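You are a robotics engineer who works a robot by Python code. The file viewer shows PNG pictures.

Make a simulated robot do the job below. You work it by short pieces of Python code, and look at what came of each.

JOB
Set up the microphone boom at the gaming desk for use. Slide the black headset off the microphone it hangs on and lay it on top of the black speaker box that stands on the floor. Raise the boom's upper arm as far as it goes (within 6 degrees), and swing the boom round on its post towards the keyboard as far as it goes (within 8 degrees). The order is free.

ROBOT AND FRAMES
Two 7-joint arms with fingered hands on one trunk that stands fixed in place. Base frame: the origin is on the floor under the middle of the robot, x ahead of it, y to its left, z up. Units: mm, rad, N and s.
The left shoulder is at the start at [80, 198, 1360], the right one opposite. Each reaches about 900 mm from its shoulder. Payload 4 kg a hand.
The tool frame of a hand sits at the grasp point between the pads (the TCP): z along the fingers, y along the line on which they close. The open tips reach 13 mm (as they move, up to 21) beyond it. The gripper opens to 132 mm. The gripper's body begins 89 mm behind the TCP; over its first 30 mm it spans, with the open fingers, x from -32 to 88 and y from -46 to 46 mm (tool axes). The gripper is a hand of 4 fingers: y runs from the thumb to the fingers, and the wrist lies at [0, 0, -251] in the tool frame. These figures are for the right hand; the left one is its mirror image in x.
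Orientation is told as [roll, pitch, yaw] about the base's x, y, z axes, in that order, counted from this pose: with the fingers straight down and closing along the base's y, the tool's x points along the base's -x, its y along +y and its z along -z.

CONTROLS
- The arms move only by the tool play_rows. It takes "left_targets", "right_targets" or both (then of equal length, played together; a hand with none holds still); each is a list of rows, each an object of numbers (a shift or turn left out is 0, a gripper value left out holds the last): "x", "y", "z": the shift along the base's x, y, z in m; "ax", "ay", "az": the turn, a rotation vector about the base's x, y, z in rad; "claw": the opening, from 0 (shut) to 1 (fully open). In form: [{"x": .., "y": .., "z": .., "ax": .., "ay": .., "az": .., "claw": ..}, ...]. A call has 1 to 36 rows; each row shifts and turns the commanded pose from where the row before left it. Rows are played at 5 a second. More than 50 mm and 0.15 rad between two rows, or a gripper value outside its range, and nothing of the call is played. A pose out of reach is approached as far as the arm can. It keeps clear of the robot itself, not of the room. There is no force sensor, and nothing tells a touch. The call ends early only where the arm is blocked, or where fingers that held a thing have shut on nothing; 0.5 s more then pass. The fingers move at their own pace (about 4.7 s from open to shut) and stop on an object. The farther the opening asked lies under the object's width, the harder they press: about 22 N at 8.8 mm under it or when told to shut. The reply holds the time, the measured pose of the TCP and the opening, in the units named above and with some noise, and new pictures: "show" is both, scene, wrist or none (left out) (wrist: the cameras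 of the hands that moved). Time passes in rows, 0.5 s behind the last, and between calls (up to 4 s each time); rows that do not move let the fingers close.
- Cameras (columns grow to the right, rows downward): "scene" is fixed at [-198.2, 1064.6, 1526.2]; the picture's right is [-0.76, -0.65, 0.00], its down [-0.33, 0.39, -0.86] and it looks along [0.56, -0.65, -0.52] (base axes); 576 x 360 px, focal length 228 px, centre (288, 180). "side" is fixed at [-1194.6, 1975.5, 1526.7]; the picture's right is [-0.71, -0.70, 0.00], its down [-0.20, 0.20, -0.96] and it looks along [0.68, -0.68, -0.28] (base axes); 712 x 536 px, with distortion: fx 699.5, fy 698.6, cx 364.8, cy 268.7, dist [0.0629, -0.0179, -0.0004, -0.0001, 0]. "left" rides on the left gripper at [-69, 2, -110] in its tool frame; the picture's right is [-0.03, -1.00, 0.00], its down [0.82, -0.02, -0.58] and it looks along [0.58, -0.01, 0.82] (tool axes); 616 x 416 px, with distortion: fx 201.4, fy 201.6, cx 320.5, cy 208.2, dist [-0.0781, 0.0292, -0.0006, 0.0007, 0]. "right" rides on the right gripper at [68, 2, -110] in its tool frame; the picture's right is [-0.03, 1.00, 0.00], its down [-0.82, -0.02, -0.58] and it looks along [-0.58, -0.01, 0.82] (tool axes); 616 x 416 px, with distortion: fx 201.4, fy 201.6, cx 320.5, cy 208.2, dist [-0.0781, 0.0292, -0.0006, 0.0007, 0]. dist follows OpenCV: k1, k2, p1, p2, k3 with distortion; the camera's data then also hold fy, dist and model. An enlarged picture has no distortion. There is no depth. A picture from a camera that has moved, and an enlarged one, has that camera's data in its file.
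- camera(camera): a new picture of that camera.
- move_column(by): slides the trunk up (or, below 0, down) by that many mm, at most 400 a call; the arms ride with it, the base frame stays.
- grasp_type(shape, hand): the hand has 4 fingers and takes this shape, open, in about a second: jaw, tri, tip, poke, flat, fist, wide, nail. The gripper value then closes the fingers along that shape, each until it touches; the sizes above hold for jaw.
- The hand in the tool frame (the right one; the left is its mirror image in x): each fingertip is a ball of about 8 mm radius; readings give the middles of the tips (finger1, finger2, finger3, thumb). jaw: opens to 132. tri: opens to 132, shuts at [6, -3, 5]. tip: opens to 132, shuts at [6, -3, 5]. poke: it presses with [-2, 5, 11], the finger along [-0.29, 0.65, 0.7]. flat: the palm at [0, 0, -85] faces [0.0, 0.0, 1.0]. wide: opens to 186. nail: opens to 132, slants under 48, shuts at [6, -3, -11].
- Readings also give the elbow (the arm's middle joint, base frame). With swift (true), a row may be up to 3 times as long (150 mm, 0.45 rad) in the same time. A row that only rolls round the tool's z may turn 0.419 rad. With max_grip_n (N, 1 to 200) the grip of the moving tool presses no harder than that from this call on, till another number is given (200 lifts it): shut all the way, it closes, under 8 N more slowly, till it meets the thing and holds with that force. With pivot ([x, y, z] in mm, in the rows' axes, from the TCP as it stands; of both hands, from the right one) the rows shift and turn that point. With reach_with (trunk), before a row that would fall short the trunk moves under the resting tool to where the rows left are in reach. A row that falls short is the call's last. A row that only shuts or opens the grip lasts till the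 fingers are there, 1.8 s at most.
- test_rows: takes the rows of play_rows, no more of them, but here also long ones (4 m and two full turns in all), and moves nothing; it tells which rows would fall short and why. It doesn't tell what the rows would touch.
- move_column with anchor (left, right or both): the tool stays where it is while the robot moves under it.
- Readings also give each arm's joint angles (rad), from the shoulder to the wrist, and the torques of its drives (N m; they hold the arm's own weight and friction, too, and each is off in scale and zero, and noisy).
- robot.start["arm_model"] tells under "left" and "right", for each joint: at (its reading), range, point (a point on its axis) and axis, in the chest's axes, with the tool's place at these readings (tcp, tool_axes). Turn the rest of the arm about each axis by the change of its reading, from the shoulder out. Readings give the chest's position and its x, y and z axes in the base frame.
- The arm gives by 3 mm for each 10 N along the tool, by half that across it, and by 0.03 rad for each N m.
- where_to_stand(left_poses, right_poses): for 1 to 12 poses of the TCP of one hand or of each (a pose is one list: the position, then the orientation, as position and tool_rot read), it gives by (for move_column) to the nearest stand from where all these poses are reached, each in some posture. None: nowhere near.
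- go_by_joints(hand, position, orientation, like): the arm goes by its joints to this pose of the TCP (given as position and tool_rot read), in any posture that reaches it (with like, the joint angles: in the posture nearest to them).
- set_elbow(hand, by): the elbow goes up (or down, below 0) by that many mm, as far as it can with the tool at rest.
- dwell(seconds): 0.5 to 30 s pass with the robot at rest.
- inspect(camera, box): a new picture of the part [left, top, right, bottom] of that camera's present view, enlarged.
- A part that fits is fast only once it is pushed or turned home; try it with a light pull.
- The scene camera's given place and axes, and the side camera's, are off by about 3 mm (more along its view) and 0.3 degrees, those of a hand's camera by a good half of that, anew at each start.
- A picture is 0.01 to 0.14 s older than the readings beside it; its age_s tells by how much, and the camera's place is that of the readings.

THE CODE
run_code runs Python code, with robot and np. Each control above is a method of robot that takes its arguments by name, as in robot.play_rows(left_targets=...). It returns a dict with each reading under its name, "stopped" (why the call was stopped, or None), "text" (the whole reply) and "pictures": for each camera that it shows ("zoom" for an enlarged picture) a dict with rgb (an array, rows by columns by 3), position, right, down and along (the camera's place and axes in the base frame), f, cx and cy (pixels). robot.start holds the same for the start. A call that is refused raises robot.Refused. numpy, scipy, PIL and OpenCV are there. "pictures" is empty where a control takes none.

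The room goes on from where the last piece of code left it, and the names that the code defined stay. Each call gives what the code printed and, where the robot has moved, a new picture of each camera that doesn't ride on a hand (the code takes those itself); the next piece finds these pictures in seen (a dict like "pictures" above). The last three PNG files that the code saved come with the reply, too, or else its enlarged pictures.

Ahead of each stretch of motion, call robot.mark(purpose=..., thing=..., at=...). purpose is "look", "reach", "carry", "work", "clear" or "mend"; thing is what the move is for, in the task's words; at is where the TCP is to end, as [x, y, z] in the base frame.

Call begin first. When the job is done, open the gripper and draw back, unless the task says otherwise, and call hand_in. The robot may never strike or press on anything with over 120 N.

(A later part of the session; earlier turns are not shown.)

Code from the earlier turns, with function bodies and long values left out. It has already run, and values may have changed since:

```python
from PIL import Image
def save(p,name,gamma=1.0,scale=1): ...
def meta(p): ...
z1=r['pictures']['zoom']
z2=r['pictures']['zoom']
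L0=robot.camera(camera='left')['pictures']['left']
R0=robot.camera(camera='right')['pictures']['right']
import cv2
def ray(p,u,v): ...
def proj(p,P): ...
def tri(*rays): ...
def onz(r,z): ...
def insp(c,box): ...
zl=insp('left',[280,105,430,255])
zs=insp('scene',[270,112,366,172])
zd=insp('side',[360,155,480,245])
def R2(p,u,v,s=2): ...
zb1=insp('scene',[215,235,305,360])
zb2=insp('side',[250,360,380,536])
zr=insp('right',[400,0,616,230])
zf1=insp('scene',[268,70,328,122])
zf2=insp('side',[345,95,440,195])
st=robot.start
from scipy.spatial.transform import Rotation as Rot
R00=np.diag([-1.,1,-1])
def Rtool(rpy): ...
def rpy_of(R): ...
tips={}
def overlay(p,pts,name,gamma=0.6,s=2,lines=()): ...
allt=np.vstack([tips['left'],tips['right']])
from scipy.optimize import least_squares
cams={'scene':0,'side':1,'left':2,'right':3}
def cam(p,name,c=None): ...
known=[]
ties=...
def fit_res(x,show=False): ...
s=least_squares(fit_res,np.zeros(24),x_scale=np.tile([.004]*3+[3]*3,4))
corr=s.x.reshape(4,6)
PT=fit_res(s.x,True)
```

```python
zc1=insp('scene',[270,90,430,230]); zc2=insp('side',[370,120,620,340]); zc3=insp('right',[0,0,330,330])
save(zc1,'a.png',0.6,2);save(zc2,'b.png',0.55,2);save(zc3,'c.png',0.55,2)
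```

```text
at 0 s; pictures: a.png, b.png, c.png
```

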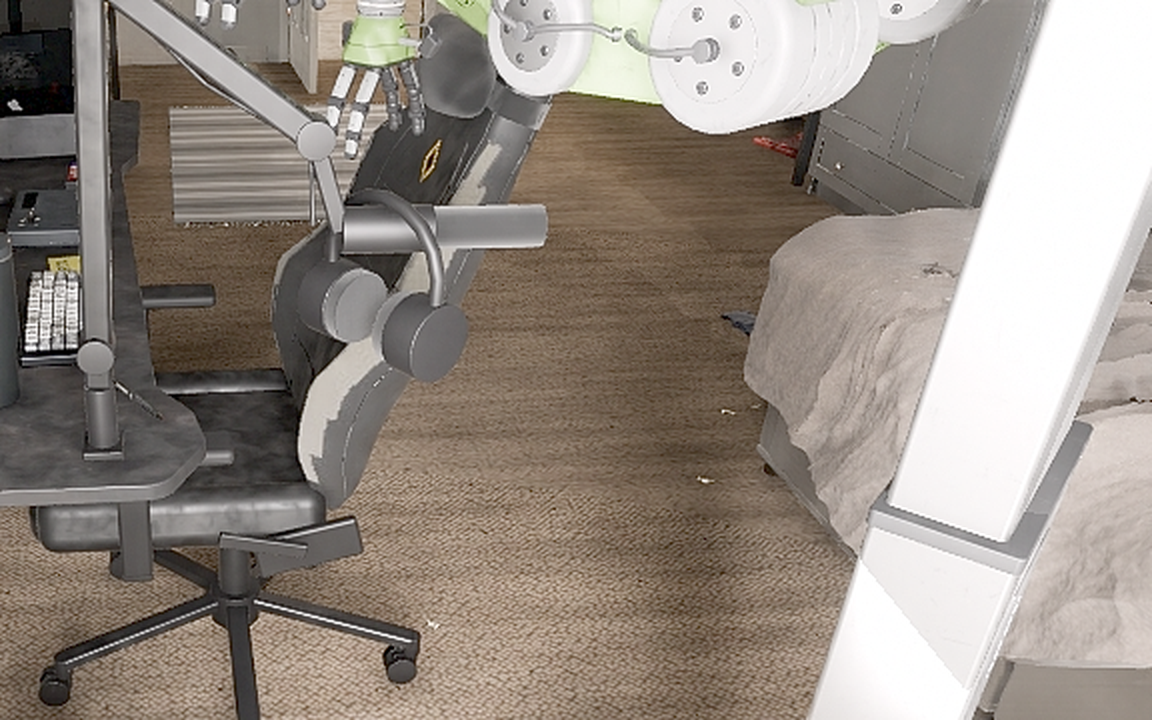

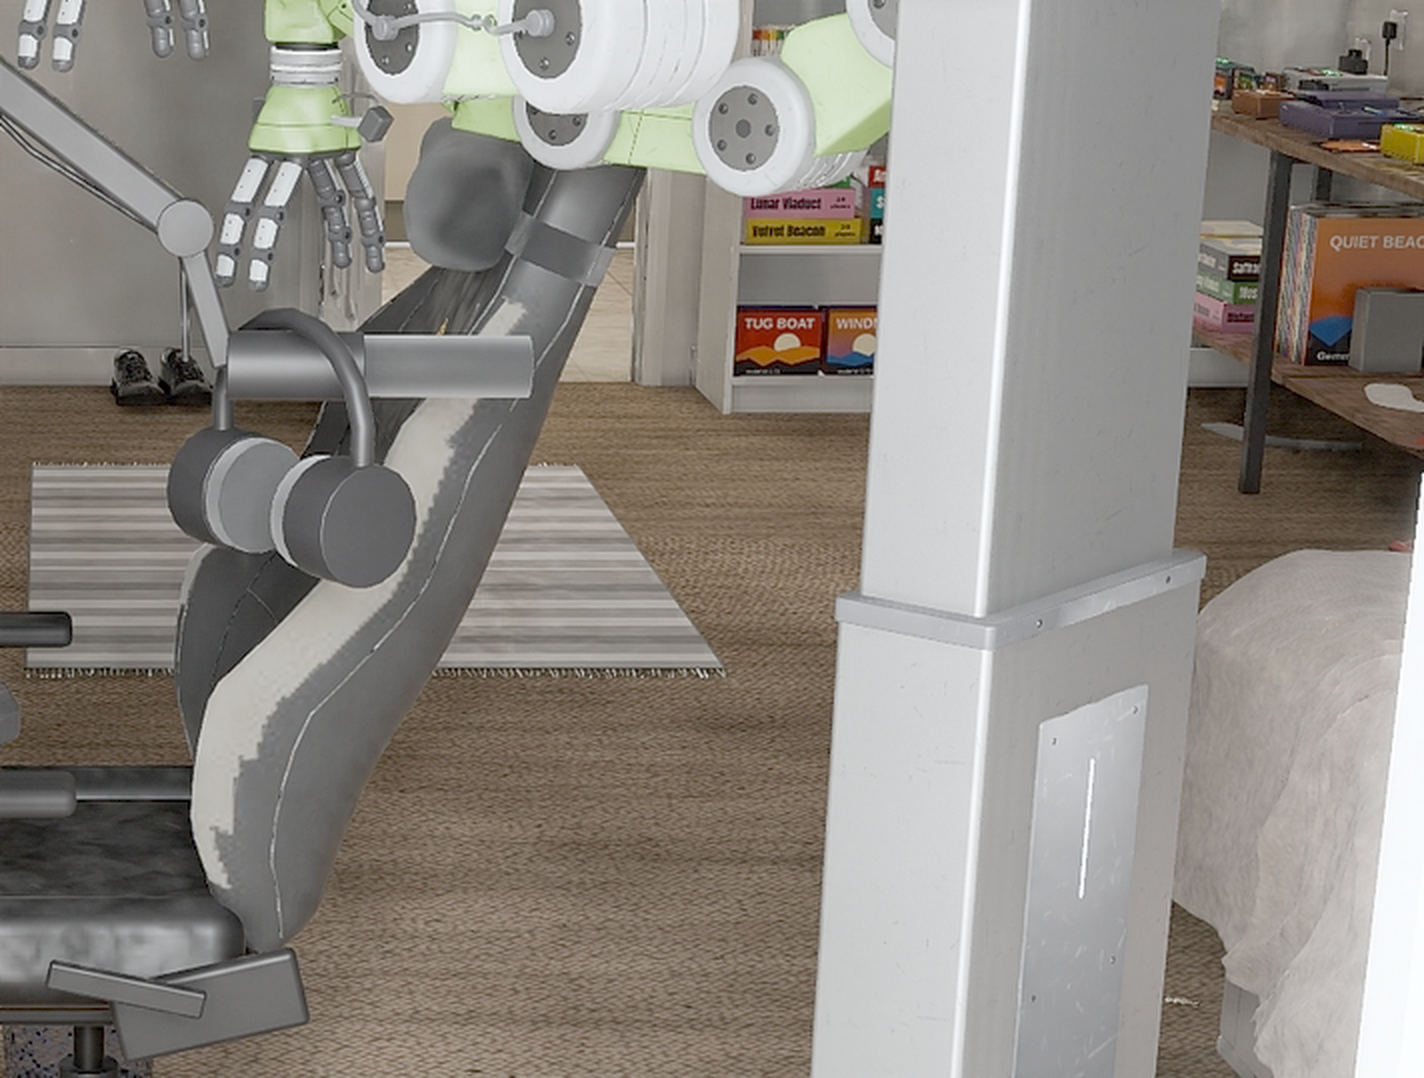

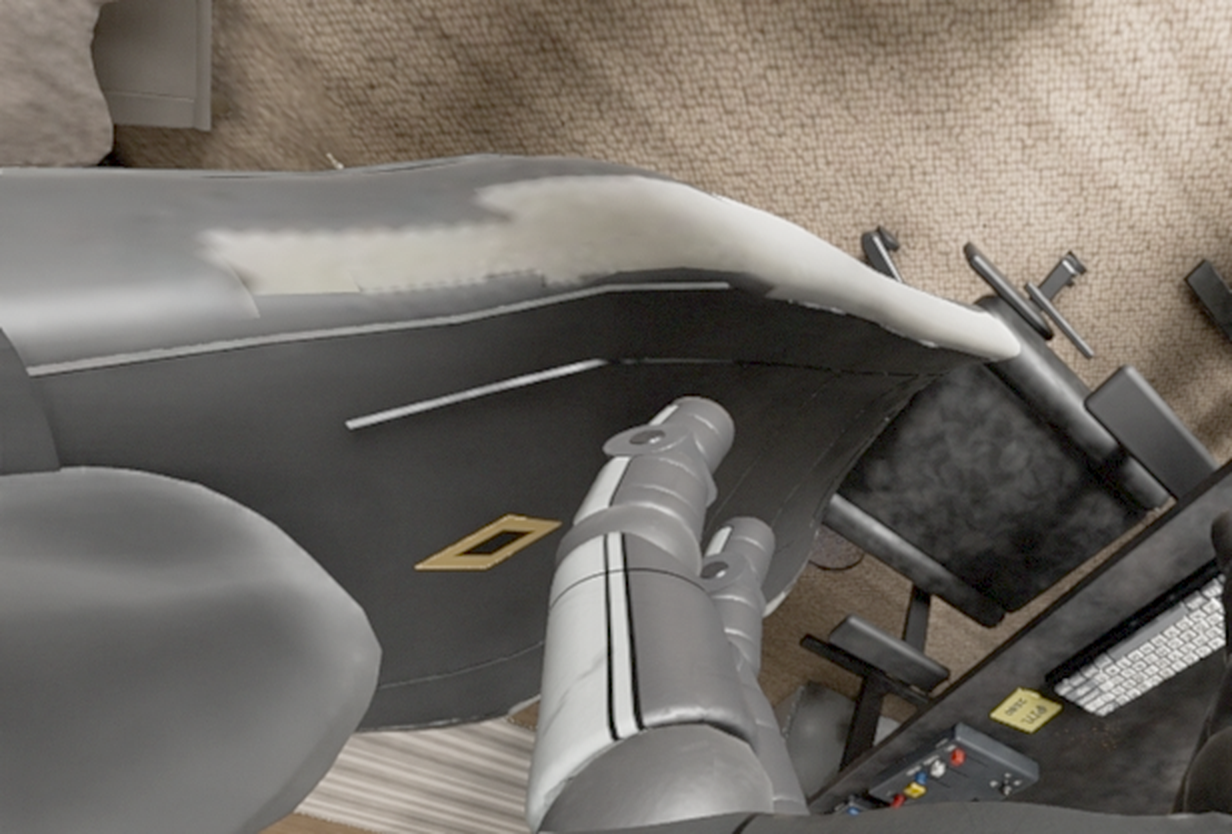

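```python
Zl,Zs,Zd,Zr=cam(zl,'left'),cam(zs,'scene'),cam(zd,'side'),cam(zr,'right')
Z1,Z2,Zf1,Zf2=cam(z1,'scene'),cam(z2,'side'),cam(zf1,'scene'),cam(zf2,'side')
Zc1,Zc2,Zc3=cam(zc1,'scene'),cam(zc2,'side'),cam(zc3,'right')
print('stripe top',tri(R2(Zc1,500,147),R2(Zc2,526,307),R2(Zc3,200,235)))
print('stripe notch',tri(R2(Zc2,447,446),R2(Zc3,478,190)))
print('logo top',tri(R2(Zc1,438,140),R2(Zc3,415,568)))
print('kbd corner',tri(R2(Zc1,32,272),R2(Zc3,1101,715)))
print('bed',onz(R2(Zc1,757,455),0),onz(R2(Zc1,850,560),0),onz(R2(Zc3,208,128),0))
def circ(c,n,r,N=73):
    n=np.array(n,float)/np.linalg.norm(n);a=np.cross(n,[0,0,1.]) if abs(n[2])<.9 else np.cross(n,[1.,0,0]);a/=np.linalg.norm(a);b=np.cross(n,a)
    t=np.linspace(0,2*np.pi,N);return c+r*(np.outer(np.cos(t),a)+np.outer(np.sin(t),b))
def dray(r,curve):
    o,d=r;Q=curve-o;Q=Q-np.outer(Q@d,d)
    A=Q[:-1];B=Q[1:]-A;t=np.clip(-(A*B).sum(1)/((B*B).sum(1)+1e-12),0,1);X=A+B*t[:,None];D=np.linalg.norm(X,axis=1);i=D.argmin()
    return D[i]*np.sign(np.cross(B[i],X[i])@d)
E={'no':[(Zd,[(642,880),(652,830),(671,783),(698,744),(792,716),(830,735),(858,767),(872,811),(876,862),(866,912),(846,957),(818,993),(785,1011),(750,1017),(653,935)]),
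(Zs,[(574,575),(580,525),(596,484),(621,455),(680,447),(703,470),(709,505),(703,550),(686,590),(657,618),(620,629),(590,618)])],
'fo':[(Zl,[(517,93),(540,86),(600,89),(660,104),(715,128),(746,154),(725,160),(670,156),(610,139),(555,116)]),(Zr,[(304,277),(400,302),(500,319),(630,333),(450,293)])],
'fi':[(Zd,[(398,805),(402,755),(420,710),(449,677),(485,659),(520,657),(555,668),(583,692),(405,855),(424,895),(447,920)]),
(Zs,[(397,480),(403,435),(421,398),(450,375),(480,371),(505,386),(518,410),(405,515)]),(Zl,[(483,258),(510,286),(560,307),(620,320)])],
'ni':[(Zd,[(523,845),(530,795),(550,752),(580,719),(532,900)]),(Zs,[(485,515),(491,476),(508,444),(535,421)])]}
def hs_model(x):
    C=x[:3];R=Rot.from_euler('xyz',[0,x[4],x[3]]).as_matrix();ax=R[:,0]
    return {'no':circ(C-ax*x[5],ax,x[7]),'fo':circ(C+ax*x[5],ax,x[7]),'fi':circ(C+ax*x[6],ax,x[8]),'ni':circ(C-ax*x[6],ax,x[8])}
ER={k:[R2(p,*uv) for p,l in v for uv in l] for k,v in E.items()}
def f(x):
    m=hs_model(x);return [dray(r,m[k]) for k in ER for r in ER[k]]
s=least_squares(f,[534,-20,951,-.17,0,95,30,46,44],x_scale=[1,1,1,.01,.01,1,1,1,1]);print(s.x.round(3),np.std(s.fun),np.abs(s.fun).max());HS=s.x
m=hs_model(HS)
overlay(Zl,[],'a.png',lines=m.values());overlay(Zd,[],'b.png',lines=m.values())
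```

```text
stripe top (array([ 619.9, -426.6, 1050.4]), [1.4, 1.3, 0.4])
stripe notch (array([ 631.5, -387.8,  949.7]), [36.0, 36.0])
logo top (array([ 774. , -507.9, 1015.6]), [1.3, 1.3])
kbd corner (array([1237.9,  -56.6,  810. ]), [2.5, 2.5])
bed [ 5.07464708e+02 -1.72527979e+03  2.27373675e-13] [  179.98900585 -1404.15208156     0.        ] [  485.94636676 -1712.54039291     0.        ]
[ 5.33059e+02 -1.82440e+01  9.51053e+02 -1.93000e-01  1.00000e-02
  9.94090e+01  3.38820e+01  4.82640e+01  4.48340e+01] 1.2455576764640504 3.319714356259349
at 0 s; pictures: a.png, b.png
```

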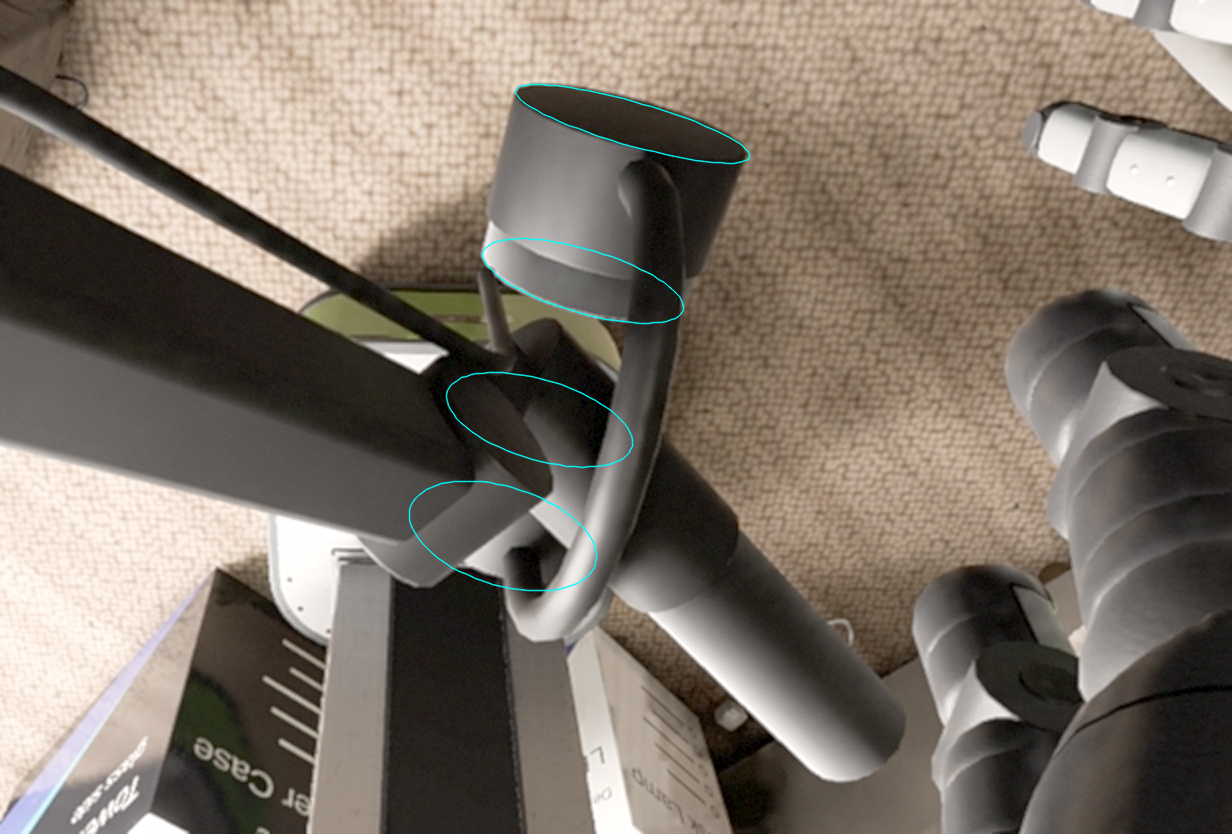

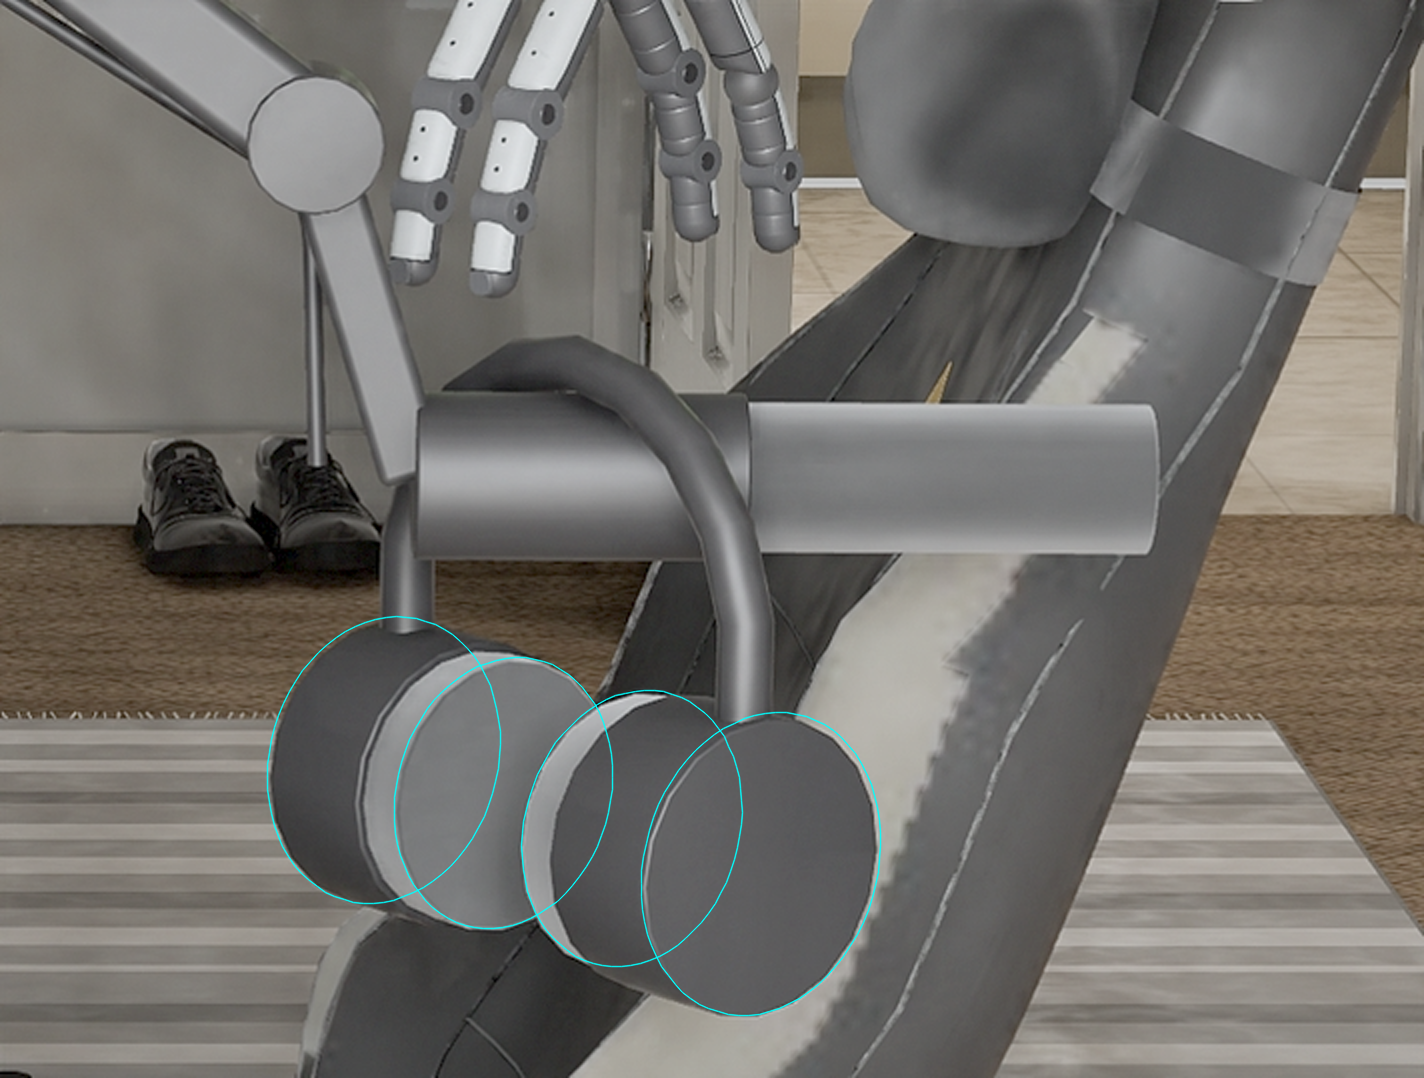

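```python
POST=np.array([771.8,223.9,0]);YAW0=np.arctan2(-374.2,-370.6)
ez=np.array([0,0,1.])
def dn(y): return np.array([np.cos(y),np.sin(y),0]),np.array([np.sin(y),-np.cos(y),0])
d0,n0=dn(YAW0);print(d0,n0)
def onplane(r,off,y=YAW0):
    d,n=dn(y);o,v=r;t=(off-(o-POST)@n)/(v@n);P=o+v*t;return np.array([(P-POST)@d,P[2]]).round(1)
for off in(17,22,30):
    print(off,'elbow',onplane(R2(Z1,368.5,132.5),off),onplane(R2(Z2,358.5,154.5),off),'head',onplane(R2(Zs,353,67),off),onplane(R2(Zd,315,145),off),'low',onplane(R2(Z1,378.5,554.5),off),onplane(R2(Z2,336.5,804.5),off))
print('top edge',onplane(R2(Zf2,42,238),-11),onplane(R2(Zf2,640,701),-11),'bot edge',onplane(R2(Zf2,8,340),11),onplane(R2(Zf2,585,783),11))
print('mic',[onplane(R2(Zd,*uv),0) for uv in[(425,392),(422,556),(748,395),(1150,405),(1150,554),(318,465)]])
ze=cam(insp('scene',[235,65,275,105]),'scene'); ze2=cam(insp('side',[300,100,350,150]),'side'); save(ze,'b.png',.7,2);save(ze2,'c.png',.6,1)
L0c=cam(L0,'left')
def boomlines(el,yaw,DE=20,ZE=1349,Lu=297,hw=11,hh=16):
    d,n=dn(yaw);Eo=POST+d*DE+ez*ZE;u=d*np.cos(el)+ez*np.sin(el);w=-d*np.sin(el)+ez*np.cos(el)
    t=np.linspace(0,Lu,30)[:,None]
    ls=[Eo+u*t+n*a*hw+w*b*hh for a in(1,-1) for b in(1,-1)]
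    ls+=[circ(Eo+u*Lu+n*a*18,n,22) for a in(1,-1)]+[circ(Eo+n*a*25,n,25) for a in(1,-1)]
    return ls
overlay(L0c,[],'a.png',lines=boomlines(np.radians(-37.7),YAW0))
```

```text
[-0.70368075 -0.71051629  0.        ] [-0.71051629  0.70368075  0.        ]
17 elbow [  18.3 1346.2] [  19.4 1348.1] head [ 254.6 1168.1] [ 254.9 1168.6] low [ -2.7 914.7] [ -1.2 919.5]
22 elbow [  18.6 1346.9] [  19.6 1348.5] head [ 253.9 1169.6] [ 254.7 1169.3] low [ -2.4 917.1] [ -1.  920.6]
30 elbow [  19.  1348.1] [  20. 1349.] head [ 252.9 1171.8] [ 254.4 1170.4] low [ -1.8 921. ] [-5.000e-01  9.225e+02]
top edge [  47.1 1347. ] [ 253.3 1189.7] bot edge [  35.9 1314.5] [ 233.6 1164.3]
mic [array([ 291.7, 1087.6]), array([ 291.6, 1034.6]), array([ 394.9, 1086.7]), array([ 523.6, 1083.6]), array([ 525.5, 1035.4]), array([ 257.8, 1064.1])]
at 0 s; pictures: b.png, c.png, a.png
```

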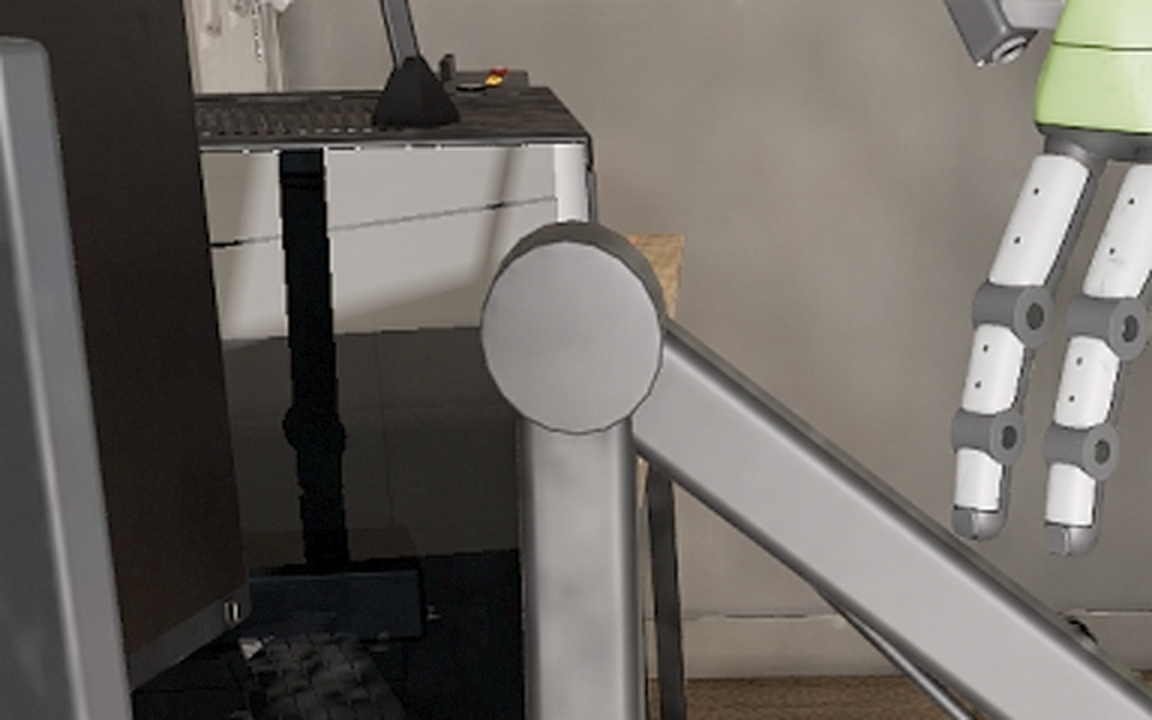

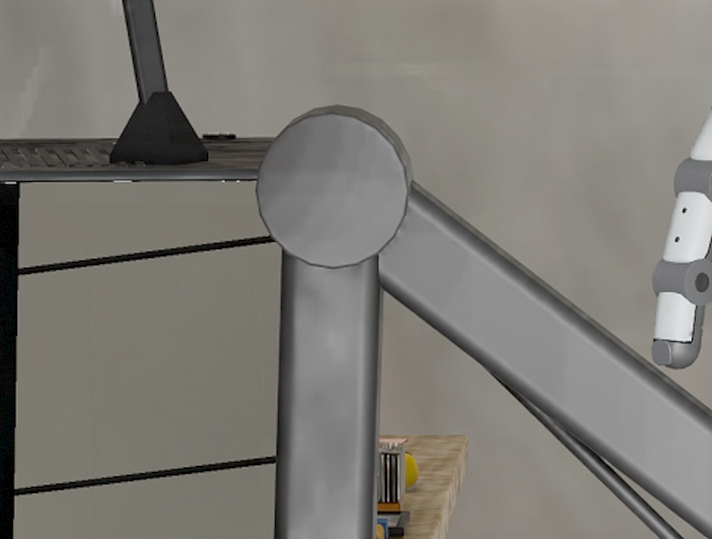

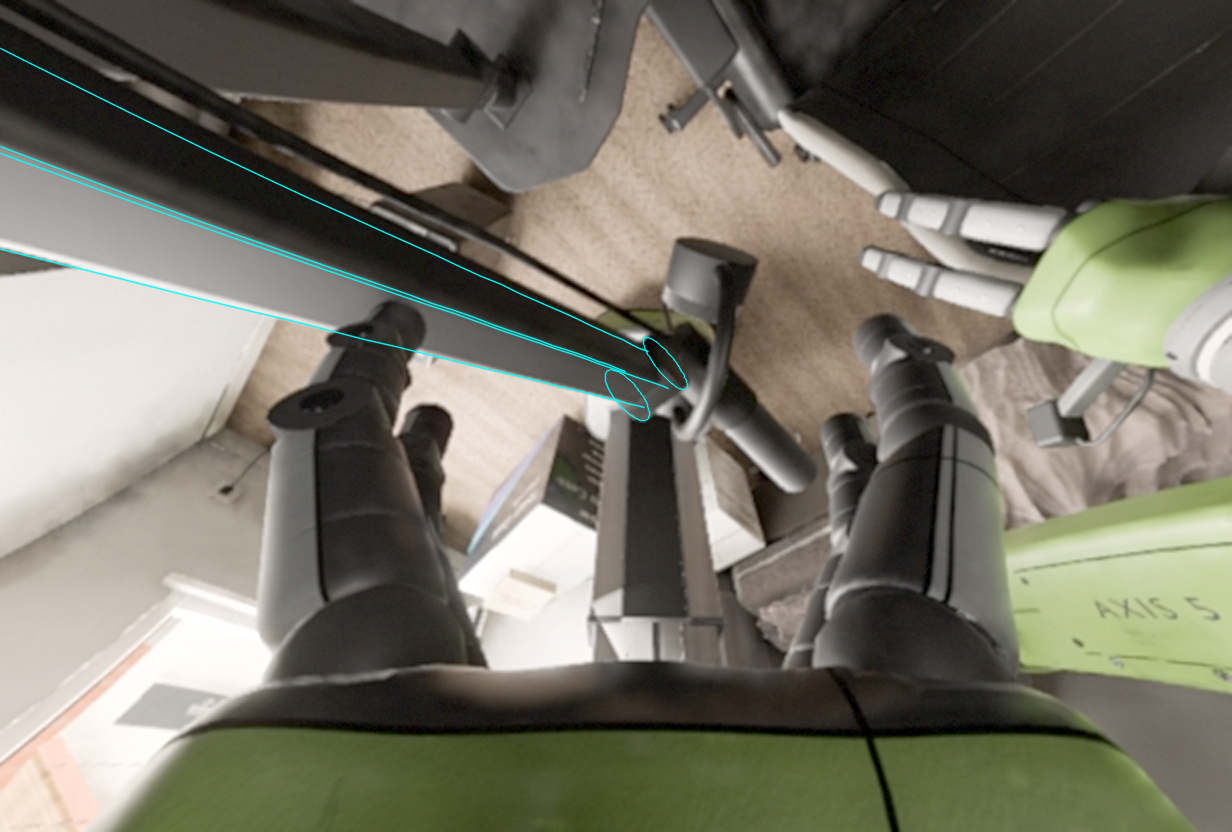

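```python
np.set_printoptions(suppress=True,precision=3,linewidth=170)
AM={h:{k:np.array(v) for k,v in robot.start['arm_model'][h].items()} for h in('left','right')}
CH0=np.array(st['chest position']);CA=np.array(st['chest axes']).T
def rod(a,t):
    a=np.array(a,float);a=a/np.linalg.norm(a);K=np.array([[0,-a[2],a[1]],[a[2],0,-a[0]],[-a[1],a[0],0]]);return np.eye(3)+np.sin(t)*K+(1-np.cos(t))*K@K
def fk(h,q,dz=0):
    m=AM[h];R=CA.copy();t=CH0+ez*dz;pts=[];axs=[]
    for i in range(7):
        pts.append(R@m['point'][i]+t);axs.append(R@m['axis'][i])
        Ri=rod(m['axis'][i],q[i]-m['at'][i]);t=t+R@(m['point'][i]-Ri@m['point'][i]);R=R@Ri
    P=R@m['tcp']+t;T=R@m['tool_axes'].T
    pts=np.array(pts);axs=np.array(axs)
    J=np.vstack([np.cross(axs,P-pts).T,axs.T])
    return P,T,pts,J
def ik(h,P,T,q0,dz=0,it=60,center=0.0):
    q=np.array(q0,float);lo,hi=AM[h]['range'].T;W=np.array([1/300]*3+[1]*3)
    for k in range(it):
        p,t,_,J=fk(h,q,dz);e=np.r_[P-p,Rot.from_matrix(T@t.T).as_rotvec()]*W
        if np.linalg.norm(e)<1e-3 and (k>3 or not center):break
        Jw=J*W[:,None];act=np.ones(7)
        for _ in range(3):
            Ja=Jw*act;Jp=Ja.T@np.linalg.inv(Ja@Ja.T+1e-3*np.eye(6));dq=Jp@e
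            if center and k<3:
                x=(q-(lo+hi)/2)/((hi-lo)/2);dq+=(np.diag(act)-Jp@Ja)@(-center*x**5)
            bad=((q+dq<lo+.02)&(dq<0)&(q<lo+.03))|((q+dq>hi-.02)&(dq>0)&(q>hi-.03))
            if not bad.any():break
            act[bad]=0
        dq*=min(1,.3/np.abs(dq).max());q=np.clip(q+dq,lo+.02,hi-.02)
    return q,np.linalg.norm(e)
def margin(h,q): lo,hi=AM[h]['range'].T;return np.minimum(q-lo,hi-q).min()
def sols(h,P,T,dz=0,N=30):
    lo,hi=AM[h]['range'].T;out=[];rng=np.random.default_rng(0)
    for i in range(N):
        q,e=ik(h,P,T,lo+(hi-lo)*rng.random(7),dz)
        if e<3e-3 and all(np.abs(q-o)[[0,4,5,6]].max()>.6 for o in out): out.append(q)
    return out
def frame(z,x):
    z=np.array(z,float)/np.linalg.norm(z);x=np.array(x,float);x=x-z*(x@z);x/=np.linalg.norm(x);return np.stack([x,np.cross(z,x),z],1)
print(fk('left',st['left_joint angles'])[:2])
HC=np.array([533,-18.5,951]);psi=-0.185;hax=np.array([np.cos(psi),np.sin(psi),0]);hz=np.array([np.sin(psi),-np.cos(psi),0])
G=HC-hax*66
a_box=(PT['lab0']+PT['lab1']-PT['lab2']-PT['lab3']);a_box[2]=0;a_box/=np.linalg.norm(a_box);b_box=np.cross(ez,a_box);F0=(PT['railL']+PT['railR'])/2;F0[2]=480.8
print(a_box,F0)
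for k in['lab0','lab1','lab2','lab3','knob','switch','railL','railR','slot0','slot1','slot2','slot3']: print(k,((PT[k]-F0)@np.stack([a_box,b_box,ez],1)).round(1))
tl=np.radians(17);bandd=a_box*np.cos(tl)-ez*np.sin(tl);zpl=-ez*np.cos(tl)-a_box*np.sin(tl)
PL=F0+a_box*112-b_box*66+ez*54
for sg in(1,-1):
    print('camera','below' if sg==1 else 'above')
    for dz in(0,-150,-300):
        for nm,P,T in[('grasp',G,frame(hz,ez*sg)),('slid',G+d0*250,frame(hz,ez*sg)),('place',PL,frame(zpl,bandd*sg))]:
            print(dz,nm,[q.round(2) for q in sols('left',P,T,dz)])
```

```text
(array([ 659.237,   49.902, 1300.392]), array([[-1.   , -0.   ,  0.002],
       [-0.   ,  1.   , -0.   ],
       [-0.002, -0.   , -1.   ]]))
[ 0.905 -0.426  0.   ] [258.073 684.356 480.8  ]
lab0 [120.1  73.7   0.2]
lab1 [117.  -75.3   1.2]
lab2 [ 18.5 -75.3   0.3]
lab3 [20.3 73.8 -0.7]
knob [187.8  29.2  16.8]
switch [179.5 -56.5  19.9]
railL [ 0.3 95.1  3. ]
railR [ -0.3 -95.1   2.8]
slot0 [291.3  49.1  -0.7]
slot1 [288.4 -55.    1.2]
slot2 [268.1 -53.6  -0.8]
slot3 [266.5  49.3  -0.3]
camera below
0 grasp [array([ 0.1 ,  0.56, -0.43,  1.21, -2.51,  2.34, -1.11]), array([ 0.1 ,  0.16,  0.83,  0.05,  2.26, -2.29, -2.84])]
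0 slid [array([-0.48, -0.24,  0.22,  1.45, -1.97,  1.52, -0.59]), array([-0.48, -0.52,  0.87,  0.95,  2.1 , -1.53, -2.98])]
0 place []
-150 grasp [array([ 0.1 ,  0.51, -0.43,  1.77, -2.35,  2.33, -0.57]), array([ 0.1 , -0.18,  1.52,  0.05,  2.39, -2.35, -2.46])]
-150 slid [array([-0.48, -0.27,  0.27,  1.92, -2.13,  1.54, -0.09]), array([-0.48, -0.63,  0.93,  1.48,  1.95, -1.52, -2.48])]
-150 place [array([ 0.83,  1.03, -0.36,  0.14,  2.49,  1.08,  0.24]), array([ 0.83,  0.61,  0.17,  0.2 ,  0.03, -1.27, -2.32])]
-300 grasp [array([ 0.1 ,  0.68, -0.43,  2.04, -2.18,  2.23, -0.05]), array([ 0.1 , -0.24,  1.63,  0.46,  2.52, -2.33, -1.99])]
-300 slid [array([-0.48,  0.06,  0.11,  2.31, -2.31,  1.66,  0.43]), array([-0.48, -0.64,  1.21,  1.62,  1.86, -1.59, -2.03])]
-300 place [array([ 0.83,  0.04,  1.06,  0.36,  0.31, -1.87, -2.23]), array([ 0.83,  0.32,  0.17,  1.22,  2.05,  2.24, -0.56])]
camera above
0 grasp [array([ 0.1 ,  0.16,  0.83,  0.05,  2.26, -2.29,  0.3 ]), array([ 0.1 ,  0.46, -0.24,  1.13, -2.5 ,  2.34,  2.04])]
0 slid [array([-0.48, -0.65,  1.34,  0.41,  2.16, -1.55, -0.02]), array([-0.48, -0.64,  1.26,  0.53, -1.9 ,  1.55,  2.25])]
0 place []
-150 grasp [array([ 0.1 , -0.19,  1.5 ,  0.09,  2.4 , -2.35,  0.7 ]), array([ 0.1 ,  0.06,  0.5 ,  1.23, -2.38,  2.34,  2.5 ])]
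-150 slid [array([-0.48, -0.96,  1.56,  0.95,  2.02, -1.51,  0.41]), array([-0.48, -0.9 ,  1.43,  1.07, -2.02,  1.51,  2.73])]
-150 place [array([ 0.83,  1.01, -0.33,  0.12,  2.49,  1.08, -2.9 ]), array([ 0.83,  0.68, -0.2 ,  0.61,  0.1 , -1.42,  0.83])]
-300 grasp [array([ 0.1 , -0.24,  1.62,  0.46,  2.52, -2.34,  1.15]), array([ 0.1 , -0.09,  1.13,  1.01, -2.27,  2.3 ,  2.81])]
-300 slid [array([-0.48, -0.25,  0.63,  2.  , -2.28,  1.63, -2.8 ]), array([-0.48, -0.93,  1.62,  1.33,  1.89, -1.55,  0.92])]
-300 place [array([ 0.83,  0.06,  1.23,  0.05,  0.24, -1.73,  0.88]), array([0.83, 0.35, 0.11, 1.26, 2.04, 2.25, 2.58])]
at 0 s; pictures: none, as the robot has not moved
```

```python
Zm1=cam(insp('scene',[40,30,290,210]),'scene'); Zm2=cam(insp('side',[140,70,370,300]),'side')
save(Zm1,'a.png',0.6,2);save(Zm2,'b.png',0.55,2)
```

```text
at 0 s; pictures: a.png, b.png
```

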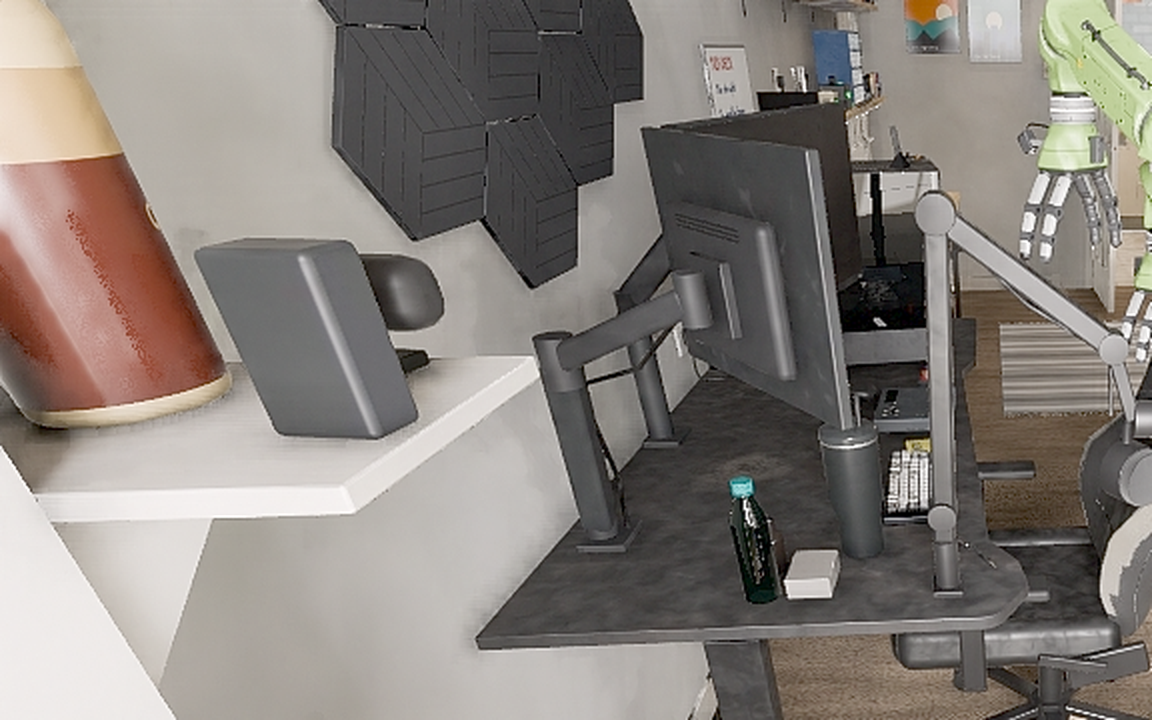

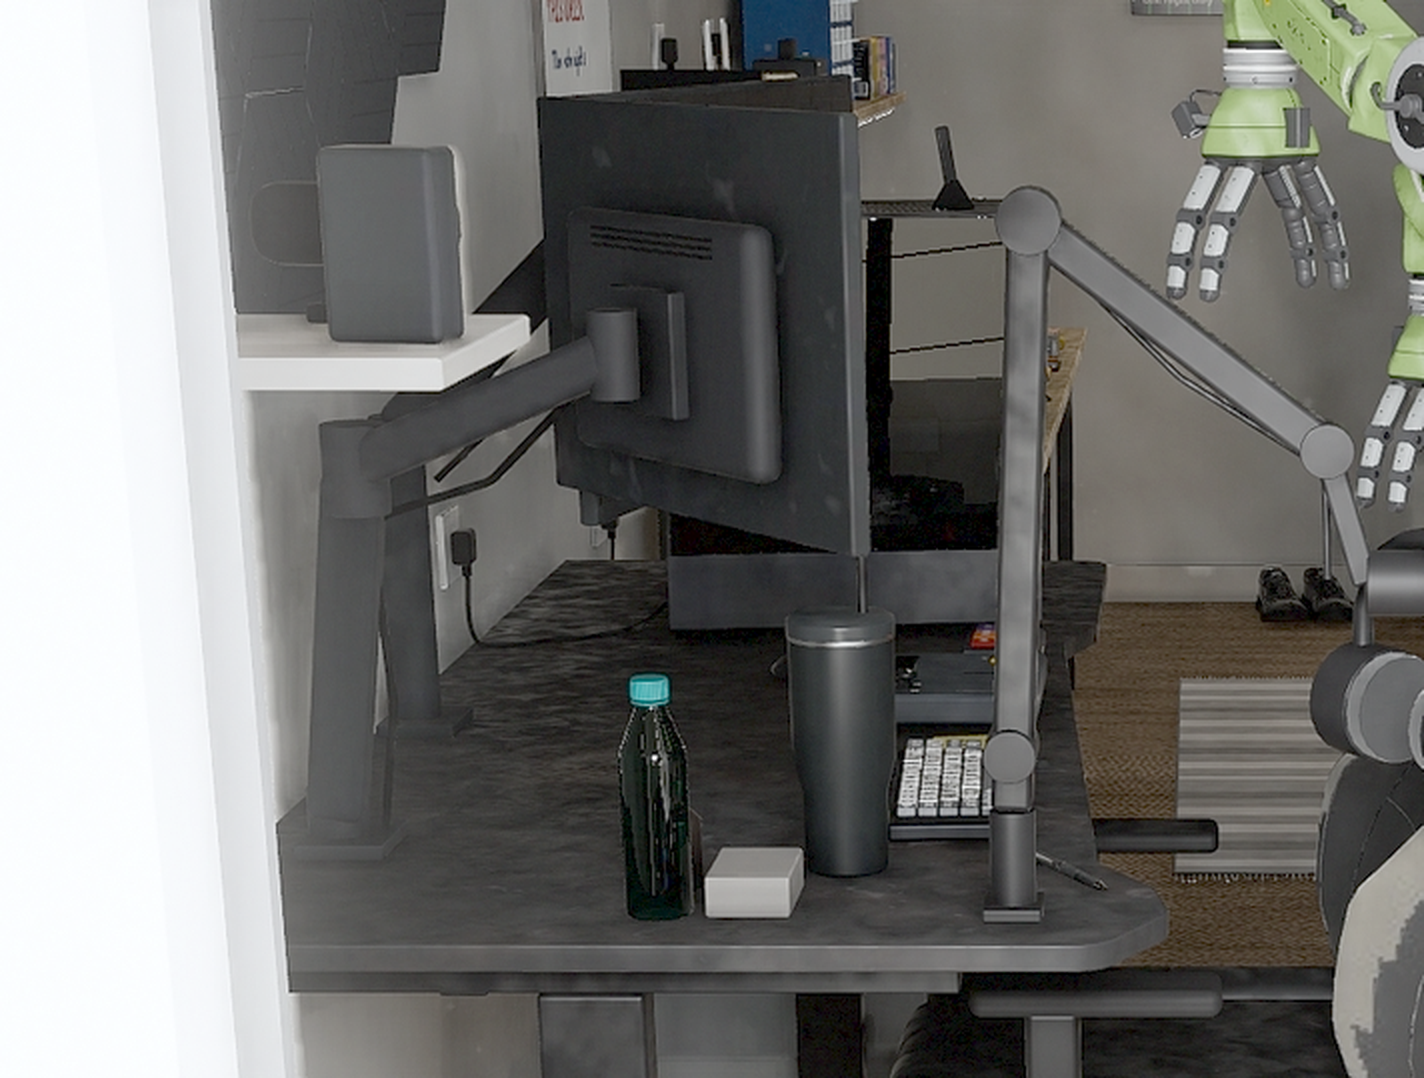

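```python
for nm,a,b in[('mon top',(812,150),(850,113)),('mon bot',(845,428),(860,553)),('mon far',(643,128),(540,98)),('shelf',(345,487),(443,361)),('shelf2',(535,357),(527,316)),('bottle',(741,482),(650,680)),('tumbler',(848,428),(840,617))]:
    print(nm,tri(R2(Zm1,*a),R2(Zm2,*b)))
print([onz(R2(Zm1,*uv),783).round() for uv in[(477,638),(980,618),(1028,585),(990,540)]])
def segd(P,A,B):
    t=np.clip((P-A)@(B-A)/((B-A)@(B-A)),0,1);return np.linalg.norm(P-A-t[:,None]*(B-A),axis=1)
EL0=np.radians(-37.3);DE,ZE=19.3,1347.5
def boompt(dz_,el=EL0,yaw=YAW0,off=0):
    d,n=dn(yaw);a=el-EL0;x,z=dz_[0]-DE,dz_[1]-ZE
    return POST+d*(DE+x*np.cos(a)-z*np.sin(a))+ez*(ZE+x*np.sin(a)+z*np.cos(a))+n*off
def boomcaps(el=EL0,yaw=YAW0):
    b=lambda *p:boompt(p,el,yaw)
    return [(POST+ez*785,b(DE,ZE),22),(b(DE,ZE),b(DE,ZE+1),36),(b(DE,ZE),b(254.7,1168.3),19),(b(254.7,1168.3),b(254.7,1167.3),28),(b(254.7,1168.3),b(288,1062),14),(b(292,1061),b(526,1060),26)]
def handpts(h,w=132):
    s=1 if h=='right' else -1;y=w/2+8
    P=[[a*18,b*yy,z,r] for a in(1,-1) for b in(1,-1) for yy,z,r in[(y,5,9),(y,-20,11),(y*.7+15,-45,12),(35,-80,12)]]
    P+=[[0,b*15,z,36] for b in(1,-1) for z in(-105,-135)]+[[0,0,z,45] for z in(-170,-210,-250)]+[[s*70,0,-115,22]]
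    return np.array(P,float)
def spheres(h,q,dz=0,w=132):
    P,T,pts,_=fk(h,q,dz);hp=handpts(h,w);S=np.c_[P+hp[:,:3]@T.T,hp[:,3]]
    A=[np.r_[pts[i]*(1-t)+pts[i+1]*t,r] for i,r in[(1,85),(2,85),(3,80),(4,58)] for t in(0,.33,.66)]+[np.r_[pts[5],55]]
    return np.vstack([S,A])
def clear(S,caps): return np.min([segd(S[:,:3],A,B)-r-S[:,3] for A,B,r in caps],axis=0)
DZ=-220
TG=frame(hz,ez)
q0=np.array(st['left_joint angles'])
PRE=G-hz*130
qg,e=ik('left',PRE,TG,[.3,-.1,1.3,.4,2.4,-2.5,-2.3],DZ,center=.2);print(qg,e)
caps=boomcaps()
from scipy.special import comb
N=30;ts=np.linspace(0,1,N);Bz=np.stack([comb(6,i)*ts**i*(1-ts)**(6-i) for i in range(7)],1)
lo,hi=AM['left']['range'].T
def path(x,qa,qb): return Bz@np.vstack([qa,x.reshape(5,7),qb])
def cost(x):
    Q=path(x,q0,qg);F=[fk('left',q) for q in Q];P=np.array([f[0] for f in F]);Wr=np.array([f[2][5] for f in F])
    c=np.array([clear(spheres('left',q),caps).min() for q in Q]);need=np.minimum(70,5+ts*500)
    return np.r_[np.diff(P,axis=0).ravel()/100,np.diff(Wr,axis=0).ravel()/150,np.diff(Q,axis=0).ravel(),np.maximum(0,need-c)/15,np.maximum(0,lo+np.minimum(.2,.05+ts[:,None])-Q).ravel()*10,np.maximum(0,Q-hi+np.minimum(.2,.05+ts[:,None])).ravel()*10]
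s=least_squares(cost,np.linspace(q0,qg,7)[1:-1].ravel(),max_nfev=25)
Q1=path(s.x,q0,qg)
for q in Q1: P,T,pts,_=fk('left',q);print(q.round(2),P.round(),T[:,2].round(2),pts[5].round(),clear(spheres('left',q),caps).min().round())
```

```text
mon top (array([ 739.9,  400.8, 1433.9]), [0.3, 0.3])
mon bot (array([ 755.1,  392.7, 1107.1]), [1.5, 1.5])
mon far (array([1225.9,  340.6, 1431.2]), [0.0, 0.0])
shelf (array([ 396.8,  973.3, 1324.6]), [0.4, 0.4])
shelf2 (array([ 573.7,  798.9, 1324.5]), [1.1, 1.1])
bottle (array([979.8, 430.9, 980. ]), [0.1, 0.1])
tumbler (array([ 989.5,  224. , 1003.3]), [0.1, 0.1])
[array([1197.,  776.,  783.]), array([673., 252., 783.]), array([686., 130., 783.]), array([845.,  57., 783.])]
[ 0.345  0.016  1.453  0.089  2.842 -2.842 -1.878] 0.05851025983433481
[-0.25  1.49  0.48  0.09  1.9   2.81 -2.57] [ 659.   50. 1300.] [ 0. -0. -1.] [ 659.   50. 1552.] 2.0
[-0.26  1.38  0.53  0.29  2.11  2.4  -2.71] [ 725.   60. 1333.] [ 0.33  0.03 -0.94] [ 641.   52. 1570.] 23.0
[-0.27  1.26  0.63  0.42  2.27  2.09 -2.77] [ 767.   48. 1371.] [ 0.59 -0.   -0.81] [ 619.   49. 1574.] 63.0
[-0.28  1.13  0.75  0.5   2.38  1.85 -2.77] [ 788.   38. 1405.] [ 0.76 -0.04 -0.65] [ 597.   49. 1569.] 105.0
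[-0.28  1.    0.88  0.54  2.45  1.65 -2.74] [ 797.   40. 1435.] [ 0.87 -0.05 -0.49] [ 579.   53. 1559.] 131.0
[-0.27  0.88  1.01  0.55  2.48  1.46 -2.7 ] [ 802.   56. 1461.] [ 0.94 -0.03 -0.34] [ 566.   63. 1547.] 144.0
[-0.24  0.77  1.12  0.54  2.48  1.27 -2.65] [ 804.   87. 1485.] [ 0.98  0.03 -0.19] [ 558.   80. 1533.] 123.0
[-0.2   0.67  1.22  0.53  2.47  1.08 -2.61] [ 804.  128. 1508.] [ 0.99  0.1  -0.04] [ 554.  102. 1518.] 96.0
[-0.14  0.58  1.3   0.51  2.44  0.87 -2.57] [ 800.  172. 1529.] [0.98 0.17 0.11] [ 554.  130. 1500.] 75.0
[-0.08  0.5   1.36  0.49  2.42  0.65 -2.53] [ 792.  214. 1546.] [0.94 0.21 0.26] [ 555.  161. 1480.] 72.0
[-0.    0.42  1.4   0.47  2.4   0.43 -2.5 ] [ 782.  250. 1556.] [0.89 0.21 0.39] [ 557.  196. 1457.] 84.0
[ 0.07  0.35  1.43  0.45  2.39  0.2  -2.46] [ 771.  277. 1557.] [0.85 0.18 0.5 ] [ 557.  233. 1431.] 88.0
[ 0.15  0.28  1.45  0.44  2.39 -0.02 -2.42] [ 759.  296. 1547.] [0.81 0.11 0.57] [ 555.  269. 1403.] 90.0
[ 0.22  0.21  1.46  0.44  2.4  -0.24 -2.38] [ 747.  310. 1527.] [0.78 0.03 0.62] [ 550.  304. 1371.] 77.0
[ 0.29  0.14  1.46  0.43  2.43 -0.45 -2.32] [ 733.  319. 1500.] [ 0.76 -0.06  0.64] [ 541.  334. 1339.] 72.0
[ 0.35  0.07  1.46  0.44  2.46 -0.64 -2.25] [ 717.  324. 1468.] [ 0.75 -0.15  0.65] [ 529.  360. 1305.] 82.0
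[ 0.4  -0.    1.46  0.44  2.5  -0.82 -2.17] [ 698.  326. 1436.] [ 0.73 -0.22  0.65] [ 515.  381. 1273.] 76.0
[ 0.44 -0.07  1.46  0.45  2.55 -0.98 -2.08] [ 677.  325. 1405.] [ 0.71 -0.28  0.65] [ 500.  396. 1242.] 69.0
[ 0.48 -0.14  1.46  0.46  2.59 -1.13 -1.99] [ 656.  321. 1377.] [ 0.68 -0.34  0.65] [ 485.  407. 1215.] 70.0
[ 0.51 -0.2   1.46  0.47  2.63 -1.26 -1.89] [ 636.  314. 1353.] [ 0.66 -0.4   0.64] [ 471.  414. 1192.] 79.0
[ 0.53 -0.24  1.46  0.47  2.65 -1.38 -1.8 ] [ 617.  304. 1332.] [ 0.63 -0.45  0.63] [ 458.  418. 1174.] 88.0
[ 0.55 -0.27  1.46  0.48  2.66 -1.51 -1.72] [ 600.  291. 1313.] [ 0.6  -0.52  0.6 ] [ 449.  422. 1161.] 96.0
[ 0.56 -0.29  1.45  0.48  2.65 -1.63 -1.65] [ 586.  276. 1294.] [ 0.57 -0.6   0.56] [ 443.  426. 1153.] 103.0
[ 0.58 -0.28  1.45  0.47  2.63 -1.76 -1.61] [ 575.  259. 1275.] [ 0.53 -0.69  0.49] [ 441.  431. 1151.] 105.0
[ 0.58 -0.26  1.44  0.46  2.59 -1.91 -1.59] [ 565.  241. 1253.] [ 0.48 -0.78  0.4 ] [ 443.  437. 1153.] 108.0
[ 0.58 -0.21  1.43  0.43  2.56 -2.07 -1.61] [ 555.  224. 1228.] [ 0.42 -0.87  0.27] [ 450.  442. 1159.] 112.0
[ 0.57 -0.15  1.42  0.38  2.54 -2.25 -1.65] [ 544.  208. 1202.] [ 0.33 -0.93  0.14] [ 462.  443. 1167.] 110.0
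[ 0.54 -0.08  1.41  0.31  2.56 -2.44 -1.72] [ 532.  190. 1179.] [ 0.21 -0.98  0.02] [ 480.  436. 1175.] 98.0
[ 0.47 -0.02  1.42  0.22  2.64 -2.64 -1.8 ] [ 517.  161. 1167.] [ 0.05 -1.   -0.05] [ 504.  412. 1178.] 68.0
[ 0.35  0.02  1.45  0.09  2.84 -2.84 -1.88] [ 496.  111. 1171.] [-0.14 -0.99 -0.  ] [ 531.  360. 1171.] 23.0
at 0 s; pictures: none, as the robot has not moved
```

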